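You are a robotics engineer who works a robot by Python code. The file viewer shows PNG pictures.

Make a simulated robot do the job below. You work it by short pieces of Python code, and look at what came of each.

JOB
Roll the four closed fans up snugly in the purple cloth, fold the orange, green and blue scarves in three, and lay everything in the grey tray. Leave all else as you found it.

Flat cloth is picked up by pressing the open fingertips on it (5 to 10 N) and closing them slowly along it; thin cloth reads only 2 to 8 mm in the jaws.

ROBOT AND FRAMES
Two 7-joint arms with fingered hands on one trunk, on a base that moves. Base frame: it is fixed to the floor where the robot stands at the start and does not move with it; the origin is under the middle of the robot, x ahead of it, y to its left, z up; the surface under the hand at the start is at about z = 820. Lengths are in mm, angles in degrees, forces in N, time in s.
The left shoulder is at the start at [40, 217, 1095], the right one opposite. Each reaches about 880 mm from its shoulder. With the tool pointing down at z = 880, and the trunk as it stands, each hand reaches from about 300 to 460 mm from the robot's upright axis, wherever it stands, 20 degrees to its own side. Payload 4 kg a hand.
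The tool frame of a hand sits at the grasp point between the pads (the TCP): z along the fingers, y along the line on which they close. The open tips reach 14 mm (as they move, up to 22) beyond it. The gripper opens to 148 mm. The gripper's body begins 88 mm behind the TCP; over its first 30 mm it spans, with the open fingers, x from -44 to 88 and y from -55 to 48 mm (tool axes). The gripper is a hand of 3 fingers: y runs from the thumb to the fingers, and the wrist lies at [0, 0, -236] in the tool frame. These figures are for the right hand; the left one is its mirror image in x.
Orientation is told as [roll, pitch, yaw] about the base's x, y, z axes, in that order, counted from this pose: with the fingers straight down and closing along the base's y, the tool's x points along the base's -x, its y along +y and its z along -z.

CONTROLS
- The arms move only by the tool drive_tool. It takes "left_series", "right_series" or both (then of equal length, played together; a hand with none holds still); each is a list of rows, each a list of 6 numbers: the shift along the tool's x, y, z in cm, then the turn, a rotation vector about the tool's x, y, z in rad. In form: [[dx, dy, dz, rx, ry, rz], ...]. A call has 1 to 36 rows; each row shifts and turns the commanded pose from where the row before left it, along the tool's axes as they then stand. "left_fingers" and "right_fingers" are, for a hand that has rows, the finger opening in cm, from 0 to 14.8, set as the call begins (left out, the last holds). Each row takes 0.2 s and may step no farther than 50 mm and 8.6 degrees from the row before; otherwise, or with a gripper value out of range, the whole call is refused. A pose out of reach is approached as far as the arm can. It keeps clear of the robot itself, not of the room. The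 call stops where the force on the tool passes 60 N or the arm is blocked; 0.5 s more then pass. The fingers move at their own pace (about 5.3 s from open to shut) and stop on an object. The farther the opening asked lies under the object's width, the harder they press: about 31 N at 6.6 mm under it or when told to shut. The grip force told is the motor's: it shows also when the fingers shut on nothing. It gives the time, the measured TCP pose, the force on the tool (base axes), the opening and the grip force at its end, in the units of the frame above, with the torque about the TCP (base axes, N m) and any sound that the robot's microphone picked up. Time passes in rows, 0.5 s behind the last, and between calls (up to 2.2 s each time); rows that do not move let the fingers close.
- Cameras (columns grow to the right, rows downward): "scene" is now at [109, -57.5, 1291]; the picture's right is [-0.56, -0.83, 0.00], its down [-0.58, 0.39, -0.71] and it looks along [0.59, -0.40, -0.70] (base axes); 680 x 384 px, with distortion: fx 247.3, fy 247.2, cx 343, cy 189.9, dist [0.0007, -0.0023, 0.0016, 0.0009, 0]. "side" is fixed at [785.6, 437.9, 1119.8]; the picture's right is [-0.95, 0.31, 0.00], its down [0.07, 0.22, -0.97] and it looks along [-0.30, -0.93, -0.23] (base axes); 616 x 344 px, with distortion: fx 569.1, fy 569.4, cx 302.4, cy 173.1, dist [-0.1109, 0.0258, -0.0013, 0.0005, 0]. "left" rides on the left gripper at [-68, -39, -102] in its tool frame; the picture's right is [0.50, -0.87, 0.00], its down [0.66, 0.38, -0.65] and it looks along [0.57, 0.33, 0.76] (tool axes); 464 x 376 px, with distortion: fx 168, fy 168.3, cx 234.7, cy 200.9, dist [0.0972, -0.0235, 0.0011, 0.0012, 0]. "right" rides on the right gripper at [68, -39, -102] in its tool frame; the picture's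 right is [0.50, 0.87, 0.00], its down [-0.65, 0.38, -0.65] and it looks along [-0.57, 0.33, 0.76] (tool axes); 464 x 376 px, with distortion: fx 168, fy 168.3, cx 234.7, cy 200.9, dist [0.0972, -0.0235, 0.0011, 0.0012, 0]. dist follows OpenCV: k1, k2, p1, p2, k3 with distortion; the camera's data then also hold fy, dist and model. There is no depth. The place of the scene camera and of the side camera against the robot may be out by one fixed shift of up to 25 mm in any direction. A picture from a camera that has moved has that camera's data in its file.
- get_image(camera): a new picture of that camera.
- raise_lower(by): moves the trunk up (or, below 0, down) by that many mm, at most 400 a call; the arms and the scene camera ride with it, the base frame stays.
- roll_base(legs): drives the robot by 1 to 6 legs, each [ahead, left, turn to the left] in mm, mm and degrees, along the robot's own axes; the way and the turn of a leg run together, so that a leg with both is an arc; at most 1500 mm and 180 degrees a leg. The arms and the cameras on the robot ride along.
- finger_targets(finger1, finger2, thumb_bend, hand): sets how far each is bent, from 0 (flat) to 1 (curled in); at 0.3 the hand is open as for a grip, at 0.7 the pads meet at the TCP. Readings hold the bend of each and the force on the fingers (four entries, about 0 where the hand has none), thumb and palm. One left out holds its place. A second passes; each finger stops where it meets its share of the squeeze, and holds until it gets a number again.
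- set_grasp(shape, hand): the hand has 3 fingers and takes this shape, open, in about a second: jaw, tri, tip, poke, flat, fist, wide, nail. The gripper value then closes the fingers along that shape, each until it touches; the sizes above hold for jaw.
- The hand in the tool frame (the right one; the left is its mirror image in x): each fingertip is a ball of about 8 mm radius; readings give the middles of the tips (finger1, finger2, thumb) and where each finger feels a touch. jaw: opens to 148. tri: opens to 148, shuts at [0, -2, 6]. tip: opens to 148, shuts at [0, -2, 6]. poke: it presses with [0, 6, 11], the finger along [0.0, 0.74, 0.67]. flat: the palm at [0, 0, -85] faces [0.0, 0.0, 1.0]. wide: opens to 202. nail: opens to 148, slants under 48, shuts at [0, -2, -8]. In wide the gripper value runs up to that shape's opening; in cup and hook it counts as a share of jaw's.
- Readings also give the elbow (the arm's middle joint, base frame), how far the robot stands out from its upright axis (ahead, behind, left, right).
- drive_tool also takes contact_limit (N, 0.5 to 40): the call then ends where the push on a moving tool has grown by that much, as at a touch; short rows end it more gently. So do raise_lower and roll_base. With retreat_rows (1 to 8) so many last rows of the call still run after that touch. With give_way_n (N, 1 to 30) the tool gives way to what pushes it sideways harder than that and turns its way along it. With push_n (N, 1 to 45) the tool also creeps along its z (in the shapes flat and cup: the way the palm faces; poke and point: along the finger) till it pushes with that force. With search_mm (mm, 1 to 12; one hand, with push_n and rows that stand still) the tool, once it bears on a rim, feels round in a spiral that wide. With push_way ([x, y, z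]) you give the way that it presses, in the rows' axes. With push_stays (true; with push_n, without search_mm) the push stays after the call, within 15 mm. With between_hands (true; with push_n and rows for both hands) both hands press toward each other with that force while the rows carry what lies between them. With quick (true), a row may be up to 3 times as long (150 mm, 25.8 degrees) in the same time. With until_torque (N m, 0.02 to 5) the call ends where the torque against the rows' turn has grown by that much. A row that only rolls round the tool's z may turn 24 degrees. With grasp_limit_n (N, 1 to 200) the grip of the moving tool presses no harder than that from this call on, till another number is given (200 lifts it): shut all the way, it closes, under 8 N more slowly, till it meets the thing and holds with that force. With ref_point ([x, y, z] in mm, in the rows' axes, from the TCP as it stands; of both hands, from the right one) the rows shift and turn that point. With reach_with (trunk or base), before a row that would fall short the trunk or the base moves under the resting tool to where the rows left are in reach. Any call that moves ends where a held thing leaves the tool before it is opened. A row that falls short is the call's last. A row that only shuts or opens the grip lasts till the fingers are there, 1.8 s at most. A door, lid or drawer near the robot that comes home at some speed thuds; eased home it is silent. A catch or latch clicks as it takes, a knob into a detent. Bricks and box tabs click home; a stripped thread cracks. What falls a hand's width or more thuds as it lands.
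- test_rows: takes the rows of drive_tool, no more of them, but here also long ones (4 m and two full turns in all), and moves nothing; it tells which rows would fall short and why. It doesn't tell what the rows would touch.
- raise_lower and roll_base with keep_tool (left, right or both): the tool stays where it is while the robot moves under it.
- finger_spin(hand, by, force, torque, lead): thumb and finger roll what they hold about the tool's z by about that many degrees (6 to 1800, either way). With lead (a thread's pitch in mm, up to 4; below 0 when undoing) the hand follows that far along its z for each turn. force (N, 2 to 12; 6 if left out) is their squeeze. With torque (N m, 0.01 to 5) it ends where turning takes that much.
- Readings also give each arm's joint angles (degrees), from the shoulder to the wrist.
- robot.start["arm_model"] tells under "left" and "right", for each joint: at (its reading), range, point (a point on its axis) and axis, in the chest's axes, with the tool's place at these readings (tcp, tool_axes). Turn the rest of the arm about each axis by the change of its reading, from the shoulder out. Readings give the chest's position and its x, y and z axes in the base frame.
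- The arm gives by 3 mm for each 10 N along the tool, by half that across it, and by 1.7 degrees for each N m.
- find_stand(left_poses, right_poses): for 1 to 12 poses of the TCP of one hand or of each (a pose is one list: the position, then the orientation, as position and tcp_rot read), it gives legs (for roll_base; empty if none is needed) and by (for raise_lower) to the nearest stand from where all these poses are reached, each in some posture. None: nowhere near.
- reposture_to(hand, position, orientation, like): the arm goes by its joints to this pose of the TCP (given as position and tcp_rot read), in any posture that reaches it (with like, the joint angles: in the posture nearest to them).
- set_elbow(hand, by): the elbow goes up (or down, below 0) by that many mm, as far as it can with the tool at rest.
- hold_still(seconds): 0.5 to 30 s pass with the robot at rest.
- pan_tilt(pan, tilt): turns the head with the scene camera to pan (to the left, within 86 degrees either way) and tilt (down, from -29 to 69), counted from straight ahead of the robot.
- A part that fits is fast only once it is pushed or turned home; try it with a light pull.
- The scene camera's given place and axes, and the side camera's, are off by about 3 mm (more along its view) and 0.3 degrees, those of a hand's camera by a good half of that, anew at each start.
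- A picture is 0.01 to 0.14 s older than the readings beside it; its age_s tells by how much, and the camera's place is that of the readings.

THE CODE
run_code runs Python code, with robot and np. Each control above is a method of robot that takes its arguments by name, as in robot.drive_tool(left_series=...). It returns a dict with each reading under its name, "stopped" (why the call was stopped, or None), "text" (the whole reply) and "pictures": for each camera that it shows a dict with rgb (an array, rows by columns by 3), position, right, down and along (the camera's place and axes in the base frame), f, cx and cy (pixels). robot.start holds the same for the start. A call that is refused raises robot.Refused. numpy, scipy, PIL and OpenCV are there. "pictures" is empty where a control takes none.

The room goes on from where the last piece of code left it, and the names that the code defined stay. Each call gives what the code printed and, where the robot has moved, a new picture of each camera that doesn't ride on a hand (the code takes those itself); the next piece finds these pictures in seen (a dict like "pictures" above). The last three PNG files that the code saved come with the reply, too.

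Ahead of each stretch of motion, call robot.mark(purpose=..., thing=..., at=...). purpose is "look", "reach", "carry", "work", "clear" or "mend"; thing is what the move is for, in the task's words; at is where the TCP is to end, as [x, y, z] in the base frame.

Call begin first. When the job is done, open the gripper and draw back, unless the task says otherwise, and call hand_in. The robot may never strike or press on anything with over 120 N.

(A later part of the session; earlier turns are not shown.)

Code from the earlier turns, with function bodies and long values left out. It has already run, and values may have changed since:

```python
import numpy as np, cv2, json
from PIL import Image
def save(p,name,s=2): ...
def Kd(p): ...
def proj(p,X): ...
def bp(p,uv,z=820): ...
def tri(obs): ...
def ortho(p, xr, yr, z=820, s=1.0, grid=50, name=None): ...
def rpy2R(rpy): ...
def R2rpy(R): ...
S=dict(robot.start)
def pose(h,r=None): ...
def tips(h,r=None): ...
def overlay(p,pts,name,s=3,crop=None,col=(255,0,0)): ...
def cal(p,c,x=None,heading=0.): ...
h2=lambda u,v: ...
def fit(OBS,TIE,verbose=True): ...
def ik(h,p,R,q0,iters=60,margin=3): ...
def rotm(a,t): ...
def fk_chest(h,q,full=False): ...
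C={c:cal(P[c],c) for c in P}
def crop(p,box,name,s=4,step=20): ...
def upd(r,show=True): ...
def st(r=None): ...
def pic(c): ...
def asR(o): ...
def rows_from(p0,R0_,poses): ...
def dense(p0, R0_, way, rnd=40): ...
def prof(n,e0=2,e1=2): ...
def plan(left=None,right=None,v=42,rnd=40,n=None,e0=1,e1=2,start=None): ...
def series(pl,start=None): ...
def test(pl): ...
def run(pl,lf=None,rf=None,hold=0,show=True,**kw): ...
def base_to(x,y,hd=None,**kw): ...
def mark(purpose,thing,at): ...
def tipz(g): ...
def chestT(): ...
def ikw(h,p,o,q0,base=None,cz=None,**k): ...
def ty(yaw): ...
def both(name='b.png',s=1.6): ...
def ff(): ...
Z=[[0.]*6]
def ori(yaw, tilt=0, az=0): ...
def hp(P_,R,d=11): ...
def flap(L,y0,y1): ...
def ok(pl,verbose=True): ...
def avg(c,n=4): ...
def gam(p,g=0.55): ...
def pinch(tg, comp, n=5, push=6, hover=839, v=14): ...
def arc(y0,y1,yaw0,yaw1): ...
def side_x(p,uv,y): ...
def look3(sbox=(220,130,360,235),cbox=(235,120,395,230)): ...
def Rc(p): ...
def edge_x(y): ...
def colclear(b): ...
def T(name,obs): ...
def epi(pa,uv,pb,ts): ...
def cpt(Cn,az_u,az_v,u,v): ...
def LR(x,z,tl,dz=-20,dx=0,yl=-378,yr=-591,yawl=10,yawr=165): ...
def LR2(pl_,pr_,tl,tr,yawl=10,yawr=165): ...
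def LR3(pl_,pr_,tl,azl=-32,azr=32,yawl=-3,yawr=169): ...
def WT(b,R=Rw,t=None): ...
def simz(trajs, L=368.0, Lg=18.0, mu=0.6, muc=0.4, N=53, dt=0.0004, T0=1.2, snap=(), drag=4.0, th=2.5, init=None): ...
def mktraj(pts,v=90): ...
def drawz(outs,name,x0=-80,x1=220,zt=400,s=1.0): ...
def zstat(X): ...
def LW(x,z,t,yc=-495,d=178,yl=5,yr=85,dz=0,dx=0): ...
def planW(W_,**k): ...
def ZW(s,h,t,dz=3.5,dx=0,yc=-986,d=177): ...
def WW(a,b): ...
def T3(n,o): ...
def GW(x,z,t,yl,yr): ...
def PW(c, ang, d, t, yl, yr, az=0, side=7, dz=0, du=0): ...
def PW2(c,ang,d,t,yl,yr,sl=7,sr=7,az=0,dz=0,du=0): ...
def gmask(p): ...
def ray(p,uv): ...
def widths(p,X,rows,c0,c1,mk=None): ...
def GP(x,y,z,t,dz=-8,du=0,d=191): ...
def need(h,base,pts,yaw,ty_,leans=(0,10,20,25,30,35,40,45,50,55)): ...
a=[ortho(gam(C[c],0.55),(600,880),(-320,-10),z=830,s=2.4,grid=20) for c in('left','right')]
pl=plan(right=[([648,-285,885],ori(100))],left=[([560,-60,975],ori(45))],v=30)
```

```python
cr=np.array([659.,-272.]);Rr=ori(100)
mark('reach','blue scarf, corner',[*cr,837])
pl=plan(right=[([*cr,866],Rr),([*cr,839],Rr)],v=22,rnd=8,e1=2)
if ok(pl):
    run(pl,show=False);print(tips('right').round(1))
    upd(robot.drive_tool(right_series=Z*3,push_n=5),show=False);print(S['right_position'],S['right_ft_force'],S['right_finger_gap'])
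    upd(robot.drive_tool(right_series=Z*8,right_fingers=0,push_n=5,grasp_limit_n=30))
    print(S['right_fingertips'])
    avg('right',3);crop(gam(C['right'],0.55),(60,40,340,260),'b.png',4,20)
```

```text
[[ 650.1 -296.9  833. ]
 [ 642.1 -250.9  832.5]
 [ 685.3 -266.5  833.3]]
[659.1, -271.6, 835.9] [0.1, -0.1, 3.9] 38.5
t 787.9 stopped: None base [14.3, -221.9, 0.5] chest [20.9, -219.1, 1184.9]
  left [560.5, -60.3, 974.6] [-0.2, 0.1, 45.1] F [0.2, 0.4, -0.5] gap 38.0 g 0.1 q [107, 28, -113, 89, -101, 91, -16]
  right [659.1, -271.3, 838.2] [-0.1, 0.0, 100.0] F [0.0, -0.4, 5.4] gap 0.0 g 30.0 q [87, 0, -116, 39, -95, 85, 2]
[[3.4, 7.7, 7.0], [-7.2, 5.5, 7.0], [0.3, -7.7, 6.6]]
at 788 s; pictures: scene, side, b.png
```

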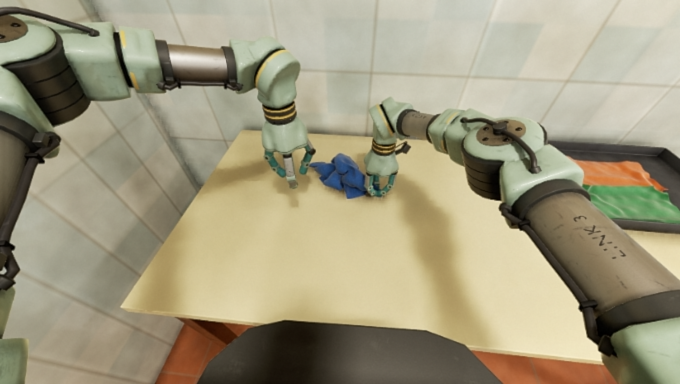

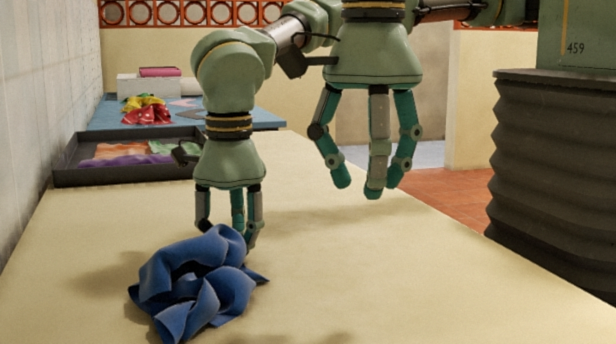

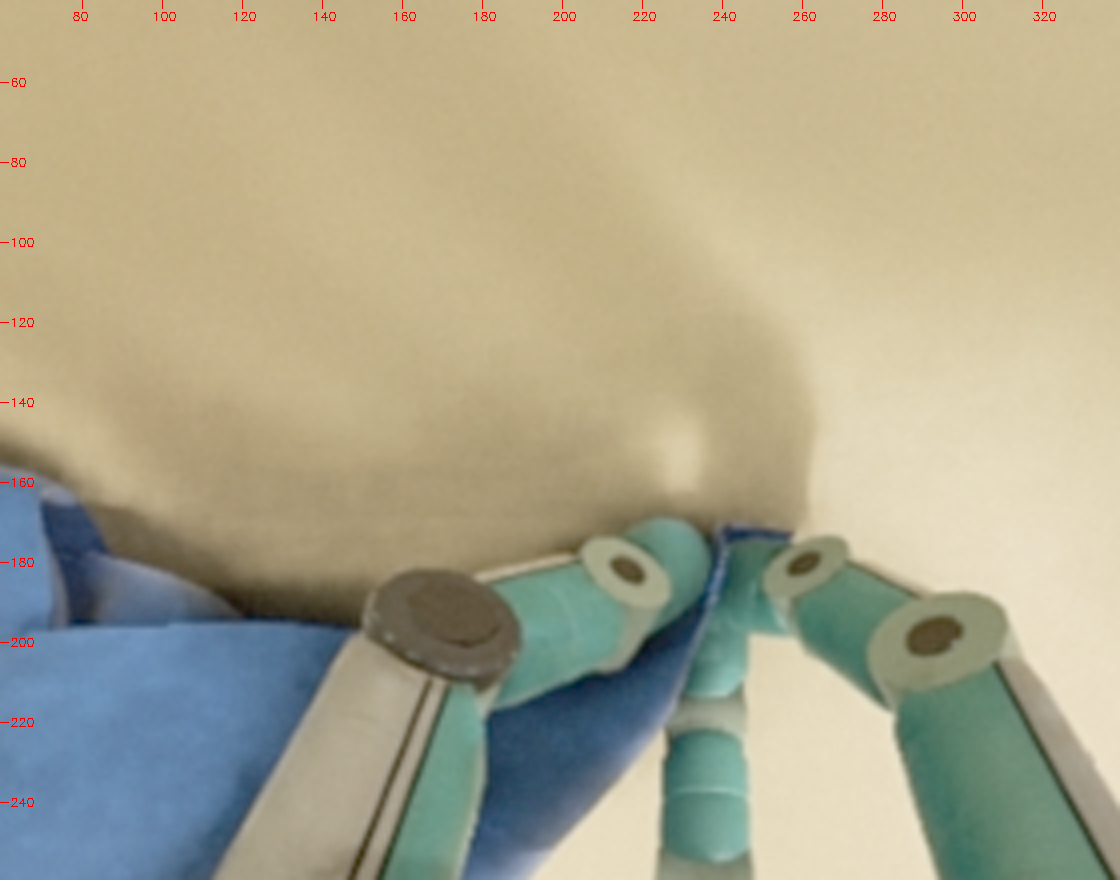

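```python
mark('work','blue scarf: lift by a corner',[570,-250,1325])
pl=plan(right=[([660,-268,875],Rr),([660,-215,1020],ori(110,14)),([630,-215,1180],ori(125,28)),([585,-240,1328],ori(135,42))],left=[([520,10,1040],ori(60,10))],v=40,rnd=60,e0=2,e1=4)
print(len(pl['right']))
if ok(pl):
    run(pl,hold=6)
    avg('scene',6);avg('side',6);both('b.png',1.8)
    crop(gam(C['scene'],0.6),(290,0,430,220),'sc.png',5,10)
    crop(gam(C['side'],0.5),(190,0,380,300),'sd.png',4,10)
```

```text
16
t 793.3 stopped: None base [14.3, -221.9, 0.5] chest [20.2, -219.0, 1184.8]
  left [520.2, 9.5, 1040.3] [-8.5, -5.2, 60.1] F [-0.1, -0.1, -0.6] gap 38.0 g 0.1 q [117, 43, -112, 108, -109, 92, 3]
  right [585.2, -240.3, 1326.7] [-32.2, 28.3, 126.5] F [0.2, 1.3, -0.6] gap 0.0 g 30.0 q [143, 12, -109, 84, -104, 90, -3]
   err left [ 0.2 -0.5  0.3] 0.4 rows 22
   err right [ 0.2 -0.3 -1.3] 0.4 rows 22
at 796 s; pictures: scene, side, b.png, sc.png, sd.png
```

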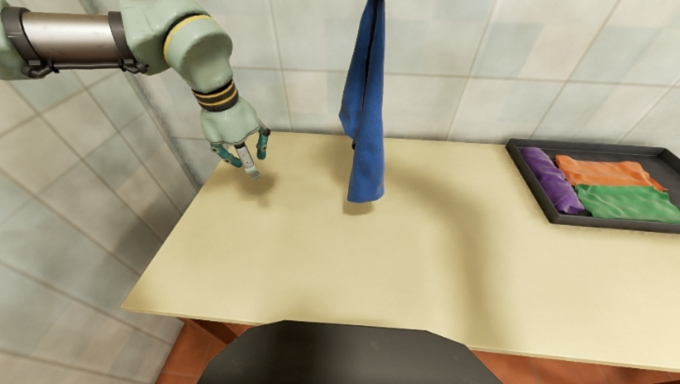

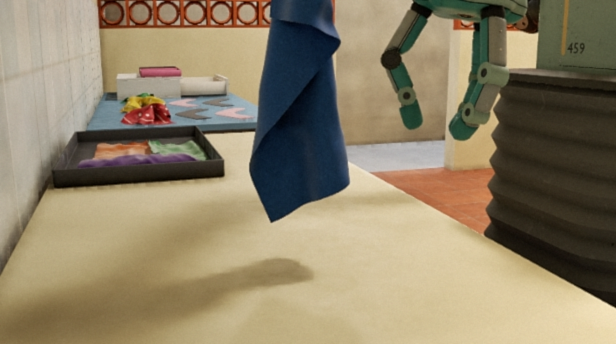

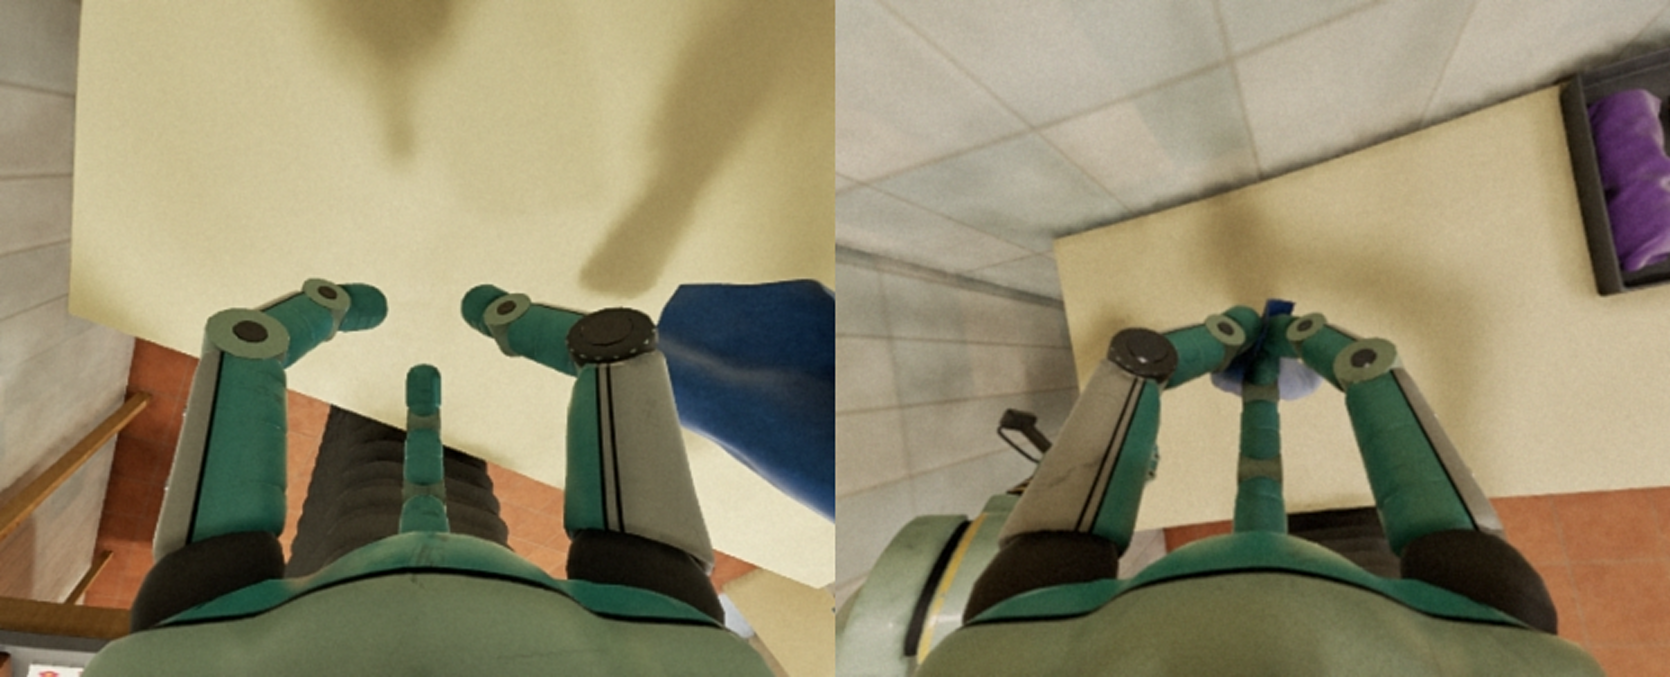

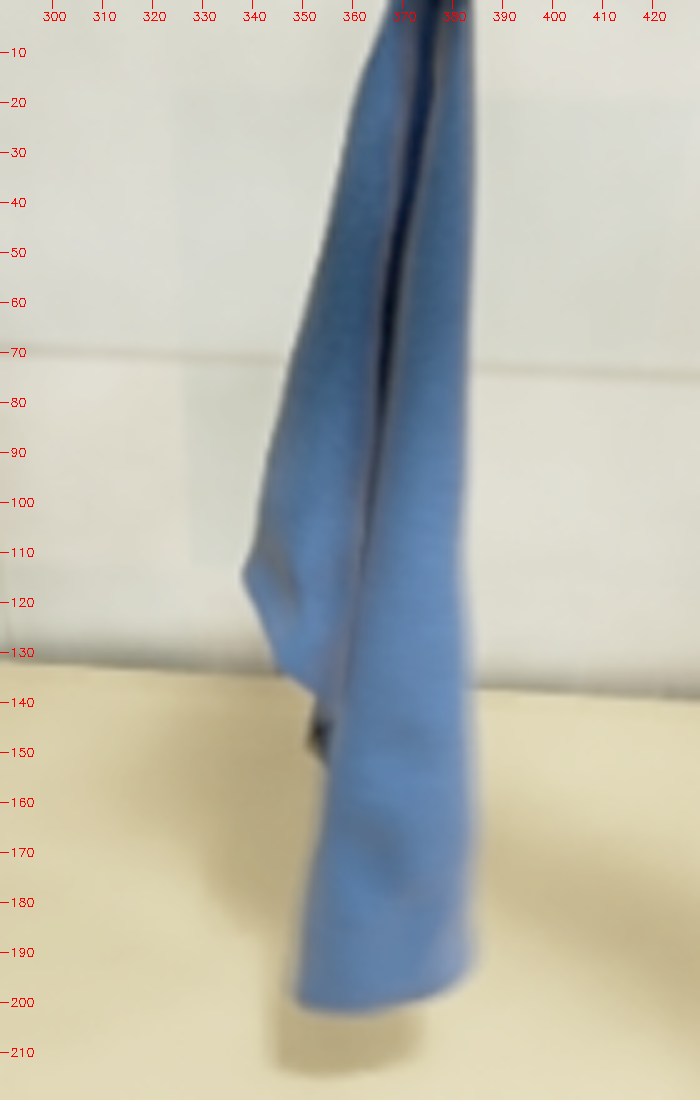

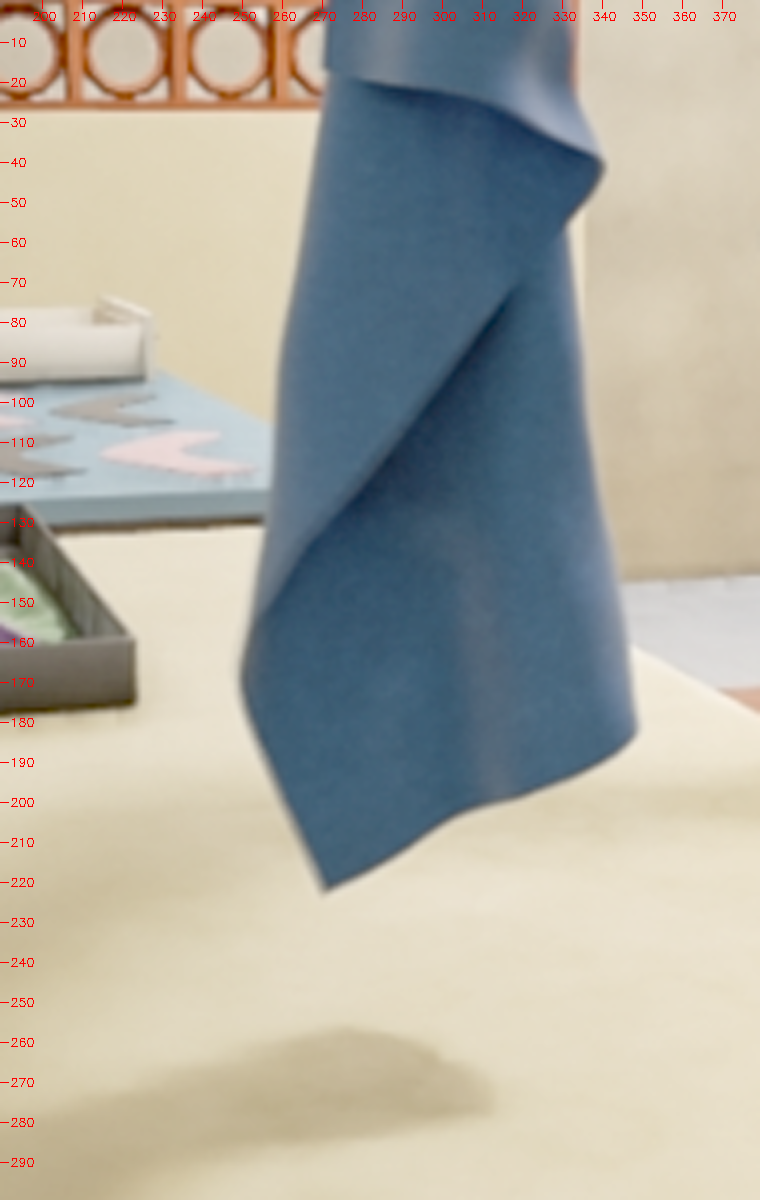

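```python
T3('bulge',[(C['scene'],[338,115]),(C['side'],[340.5,41])])
T3('botfold',[(C['scene'],[349,200]),(C['side'],[349,182])])
T3('x',[(C['scene'],[352,148]),(C['side'],[250,168])])
T3('low',[(C['left'],[680/1.8,284/1.8]),(C['side'],[270.5,222])])
for y in(-170,-200,-230): print(y,side_x(C['side'],[[271,17],[340,40],[250,168],[270.5,222]],y).round().tolist())
mark('look','blue scarf',pose('right')[0])
upd(robot.pan_tilt(pan=2,tilt=30),show=False)
avg('scene',8);crop(gam(C['scene'],0.55),(310,50,410,290),'sc.png',5,10)
```

```text
bulge [ 558. -165. 1116.] [14.4, 14.4]
botfold [ 525. -193.  935.] [0.8, 0.8]
x [ 657. -188.  972.] [12.2, 12.2]
low [ 614. -233.  879.] [0.3, 0.3]
-170 [[628.0, -170.0, 1129.0], [548.0, -170.0, 1105.0], [654.0, -170.0, 966.0], [631.0, -170.0, 900.0]]
-200 [[620.0, -200.0, 1130.0], [537.0, -200.0, 1105.0], [647.0, -200.0, 959.0], [623.0, -200.0, 890.0]]
-230 [[612.0, -230.0, 1132.0], [525.0, -230.0, 1105.0], [640.0, -230.0, 952.0], [615.0, -230.0, 880.0]]
at 798 s; pictures: scene, side, sc.png
```

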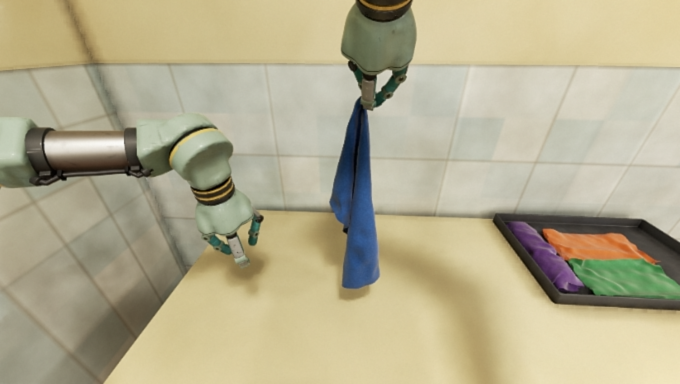

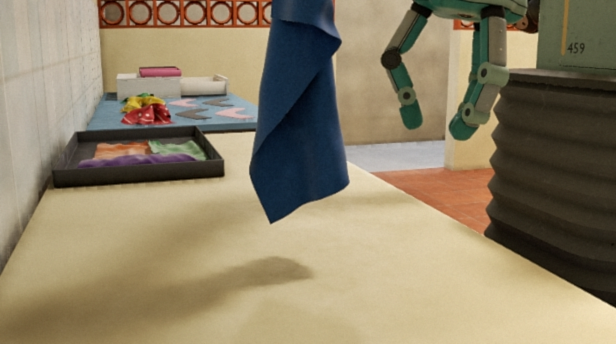

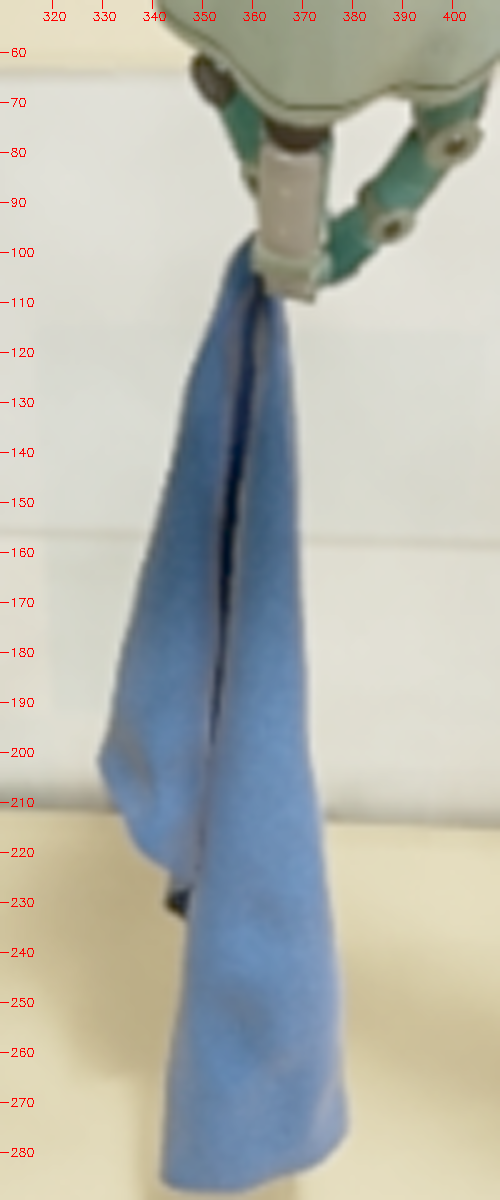

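```python
T3('K',[(C['scene'],[329,202]),(C['side'],[271,17])]);T3('bulge',[(C['scene'],[343,223]),(C['side'],[340.5,41])])
Rr2=ori(225,42,90);Rl2=ori(101,80,-79)
pl=plan(right=[hp([590,-272,1288],Rr2,13)],left=[([500,-118,1115],Rl2)],v=12,e0=3,e1=5)
print(len(pl['right']),test(pl))
```

```text
K [ 620. -163. 1115.] [17.5, 17.5]
bulge [ 537. -196. 1103.] [1.5, 1.5]
Traceback (most recent call last):
  File "code260", line 5, in <module>
    print(len(pl['right']),test(pl))
                           ~~~~^^^^
  File "code7", line 60, in test
    r=robot.test_rows(**series(pl)); return r['text']
Refused: the rows must be a list of 1 to 36 entries
at 798 s; pictures: none, as the robot has not moved
```

```python
pl=plan(right=[hp([590,-272,1288],Rr2,13)],left=[([500,-112,1115],Rl2)],v=26,e0=3,e1=5)
print(len(pl['right']))
if ok(pl):
    mark('reach','blue scarf, second corner',[500,-112,1115])
    run(pl,lf=56,hold=8)
    avg('scene',6);avg('side',6);avg('left',4)
    crop(gam(C['left'],0.6),(0,0,464,376),'b.png',3,20)
    crop(gam(C['scene'],0.55),(270,60,430,310),'sc.png',5,10)
    crop(gam(C['side'],0.5),(230,0,480,280),'sd.png',4,10)
```

```text
23
t 803.9 stopped: None base [14.3, -221.9, 0.5] chest [20.5, -219.2, 1185.0]
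  left [500.3, -112.1, 1115.2] [0.2, 80.1, 101.2] F [1.9, -1.5, 0.1] gap 55.8 g 0.0 q [74, 61, -73, 112, -43, 39, 15]
  right [590.2, -280.6, 1298.2] [-32.7, 28.1, -143.3] F [-0.1, -0.5, 0.6] gap 0.0 g 29.7 q [120, 24, -92, 54, -73, 106, -129]
   err left [ 0.3 -0.1  0.2] 0.1 rows 31
   err right [0.2 0.1 0.5] 0.3 rows 31
at 804 s; pictures: scene, side, b.png, sc.png, sd.png
```

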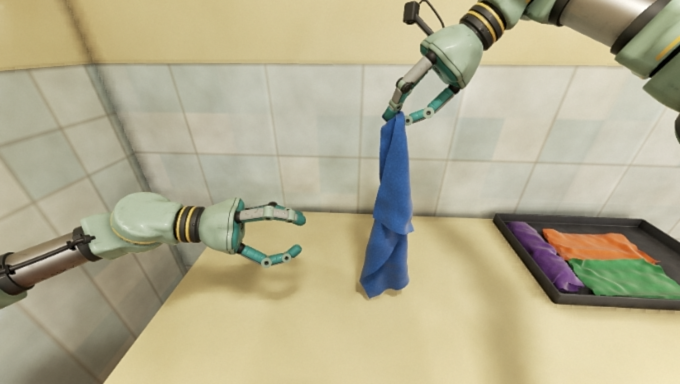

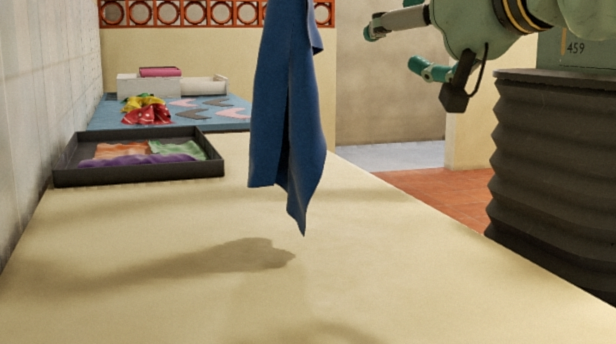

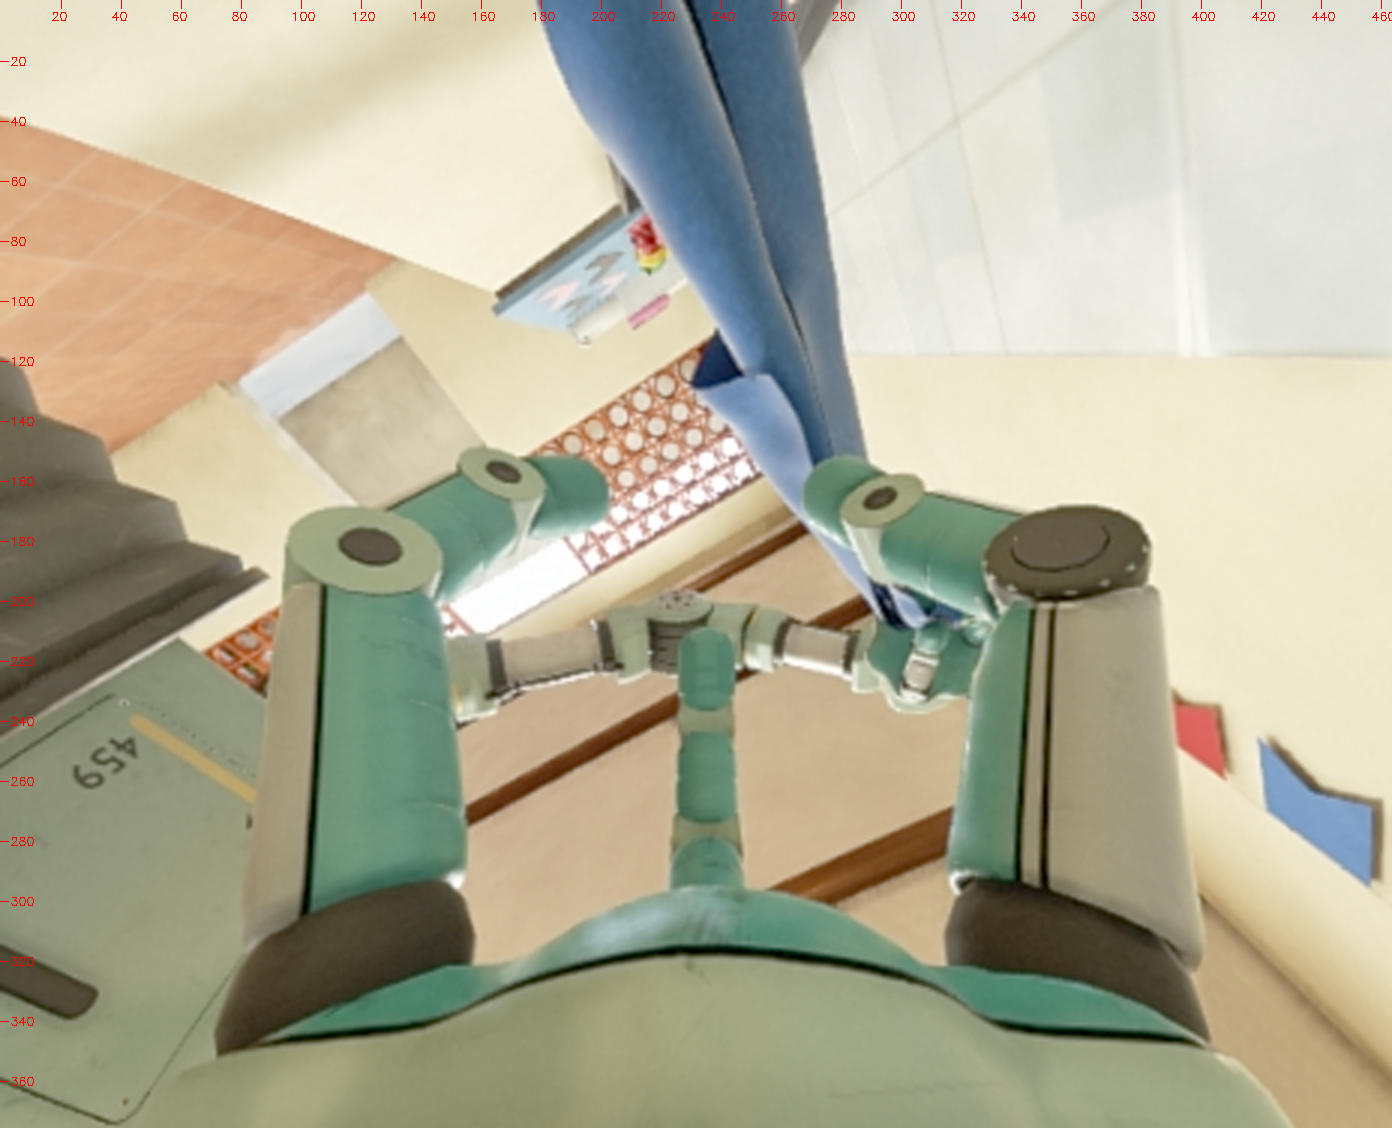

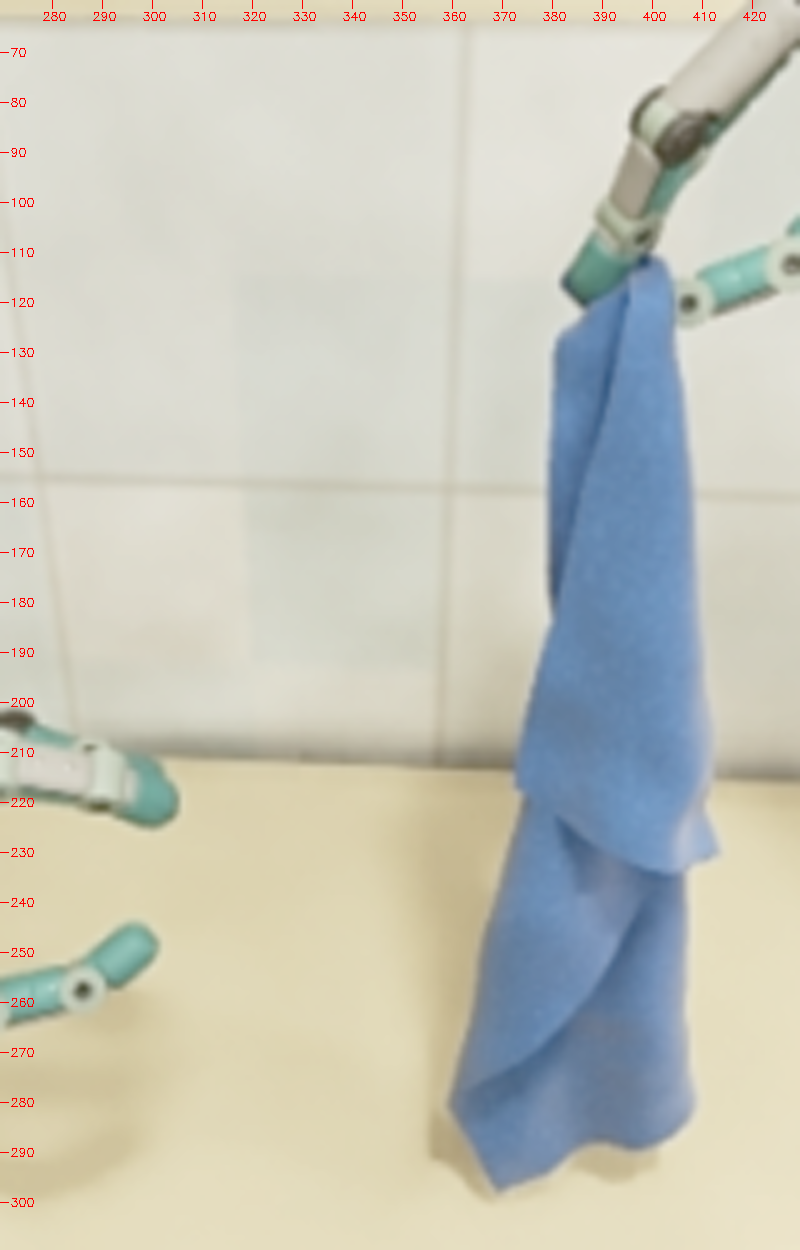

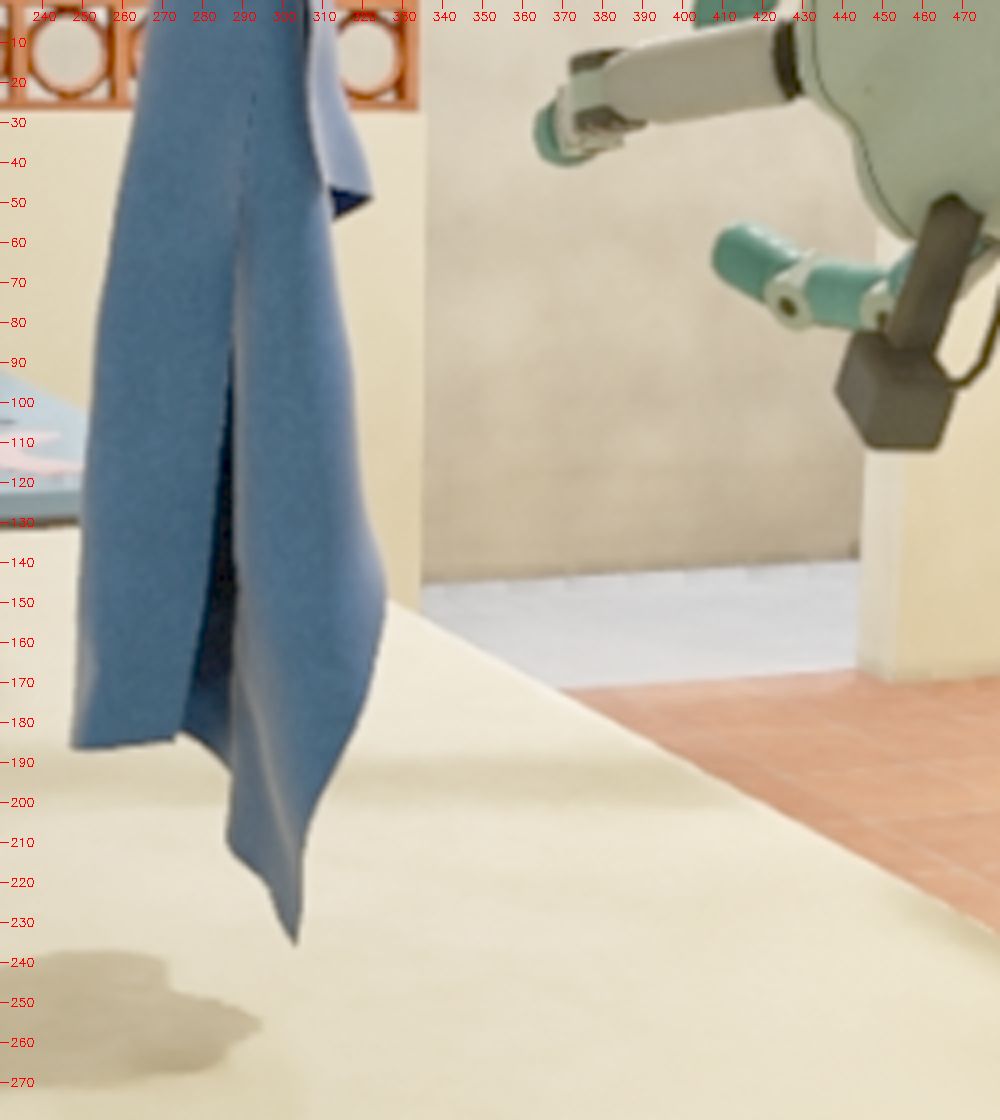

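```python
avg('left',8);avg('scene',8);avg('side',8)
crop(gam(C['left'],0.55),(200,70,310,190),'b.png',9,10)
crop(gam(C['scene'],0.55),(350,170,430,260),'sc.png',11,10)
crop(gam(C['side'],0.45),(280,0,340,90),'sd.png',11,10)
T3('K',[(C['scene'],[373,217.5]),(C['left'],[256,124.5])]);T3('bulge',[(C['scene'],[405,234]),(C['left'],[231,128]),(C['side'],[322.5,49])])
T3('low',[(C['scene'],[369.5,298]),(C['side'],[303.5,236])]);T3('fold',[(C['scene'],[359.5,280]),(C['side'],[326,150])])
```

```text
K [ 554. -254. 1103.] [0.2, 0.2]
bulge [ 520. -310. 1093.] [1.0, 2.4, 1.9]
low [ 562. -259.  846.] [1.0, 1.0]
fold [ 532. -235.  962.] [8.9, 8.9]
at 804 s; pictures: b.png, sc.png, sd.png
```

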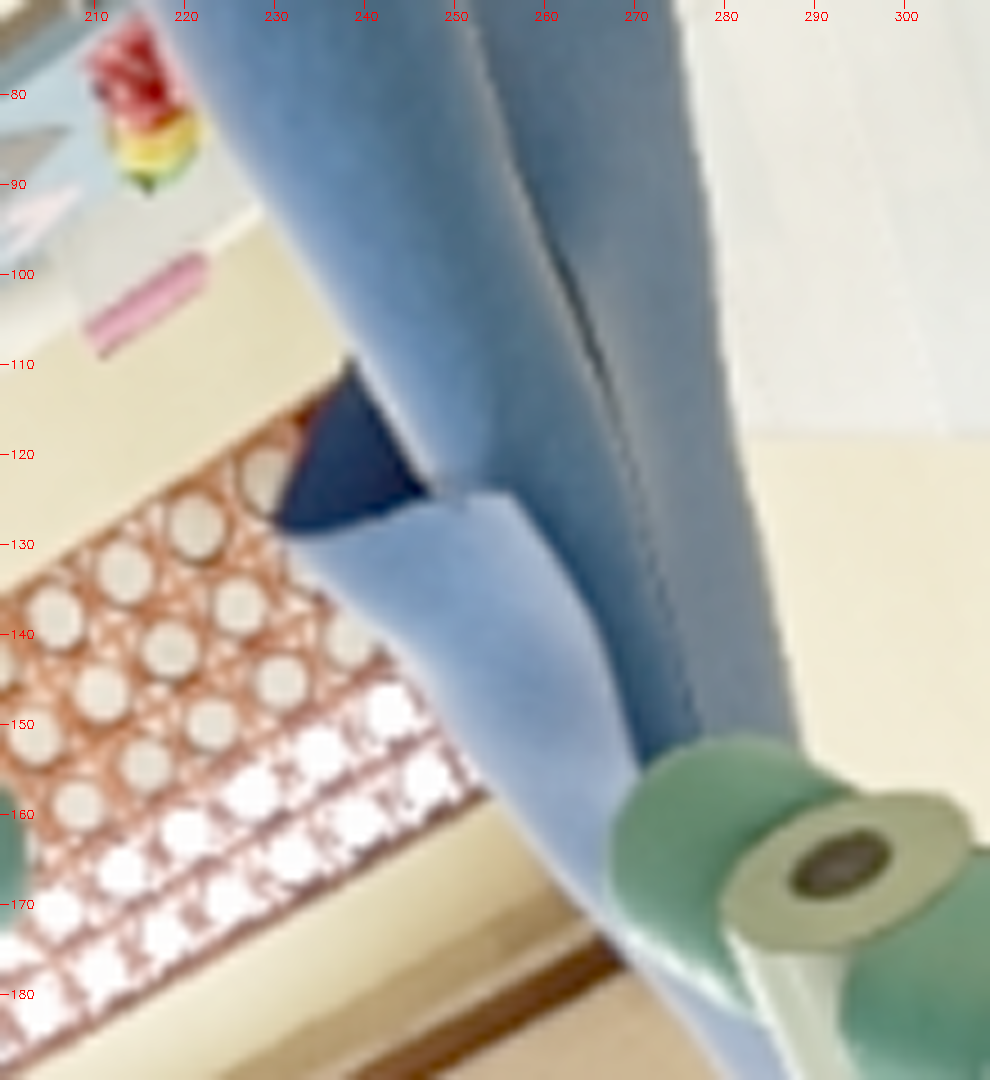

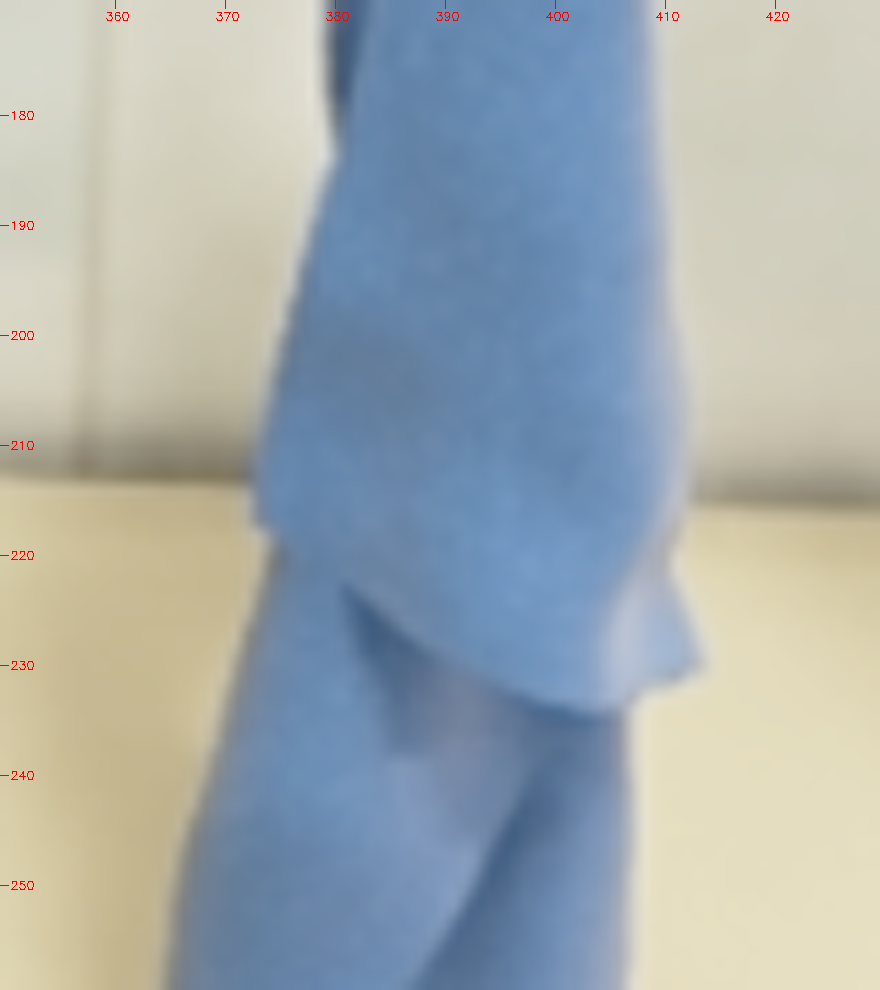

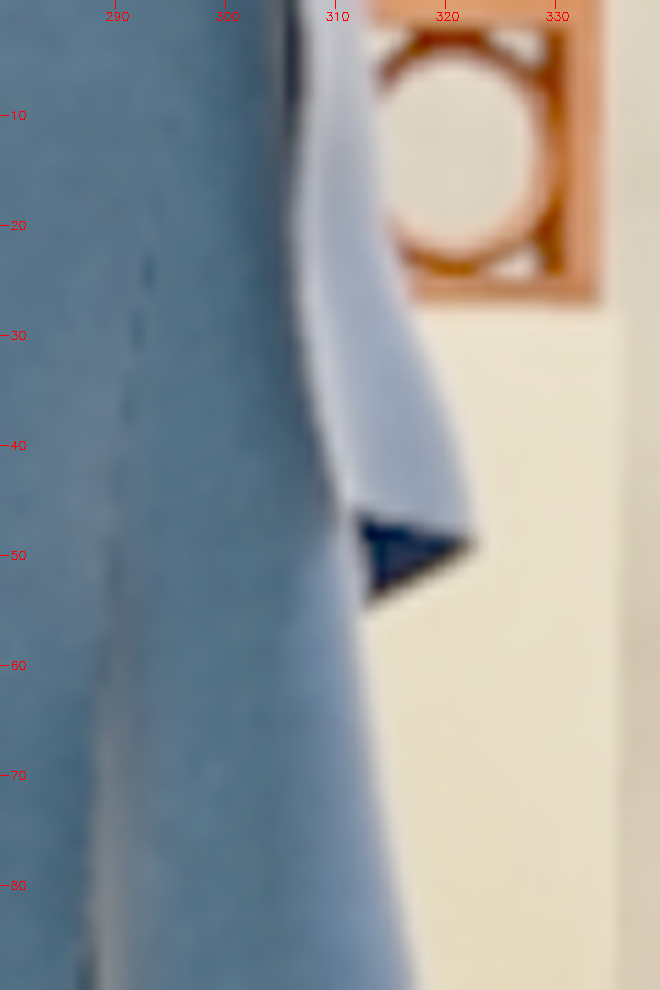

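```python
Rl2=ori(120,68,-60);Rr3=ori(215,34,85)
pl=plan(right=[hp([618,-285,1258],Rr2,13),hp([585,-225,1195],ori(220,38,88),13),hp([540,-140,1140],Rr3,13)],left=[([445,-65,975],Rl2)],v=20,rnd=25,e0=2,e1=3)
print(len(pl['right']))
if ok(pl):
    mark('work','blue scarf: lean the drape to free its corner',pl['right'][-1][0])
    run(pl,hold=3)
    upd(robot.pan_tilt(pan=6,tilt=42),show=False)
    avg('scene',6);avg('side',6);avg('left',4)
    crop(gam(C['left'],0.6),(0,0,464,376),'b.png',3,20)
    crop(gam(C['scene'],0.55),(250,90,430,290),'sc.png',5,10)
    crop(gam(C['side'],0.5),(230,0,520,300),'sd.png',4,10)
```

```text
15
t 808.3 stopped: None base [14.3, -221.8, 0.5] chest [20.0, -218.5, 1184.7]
  left [445.6, -65.0, 974.8] [-0.3, 68.0, 120.0] F [1.7, -1.6, 0.2] gap 55.8 g 0.1 q [105, 68, -137, 132, -64, -9, 52]
  right [539.4, -147.0, 1150.6] [-27.5, 21.4, -150.2] F [-0.4, -0.9, 0.4] gap 0.0 g 29.7 q [112, 19, -94, 86, -80, 73, -80]
   err left [ 0.6  0.  -0.2] 0.3 rows 18
   err right [ 0.   0.2 -0.2] 0.4 rows 18
at 811 s; pictures: scene, side, b.png, sc.png, sd.png
```

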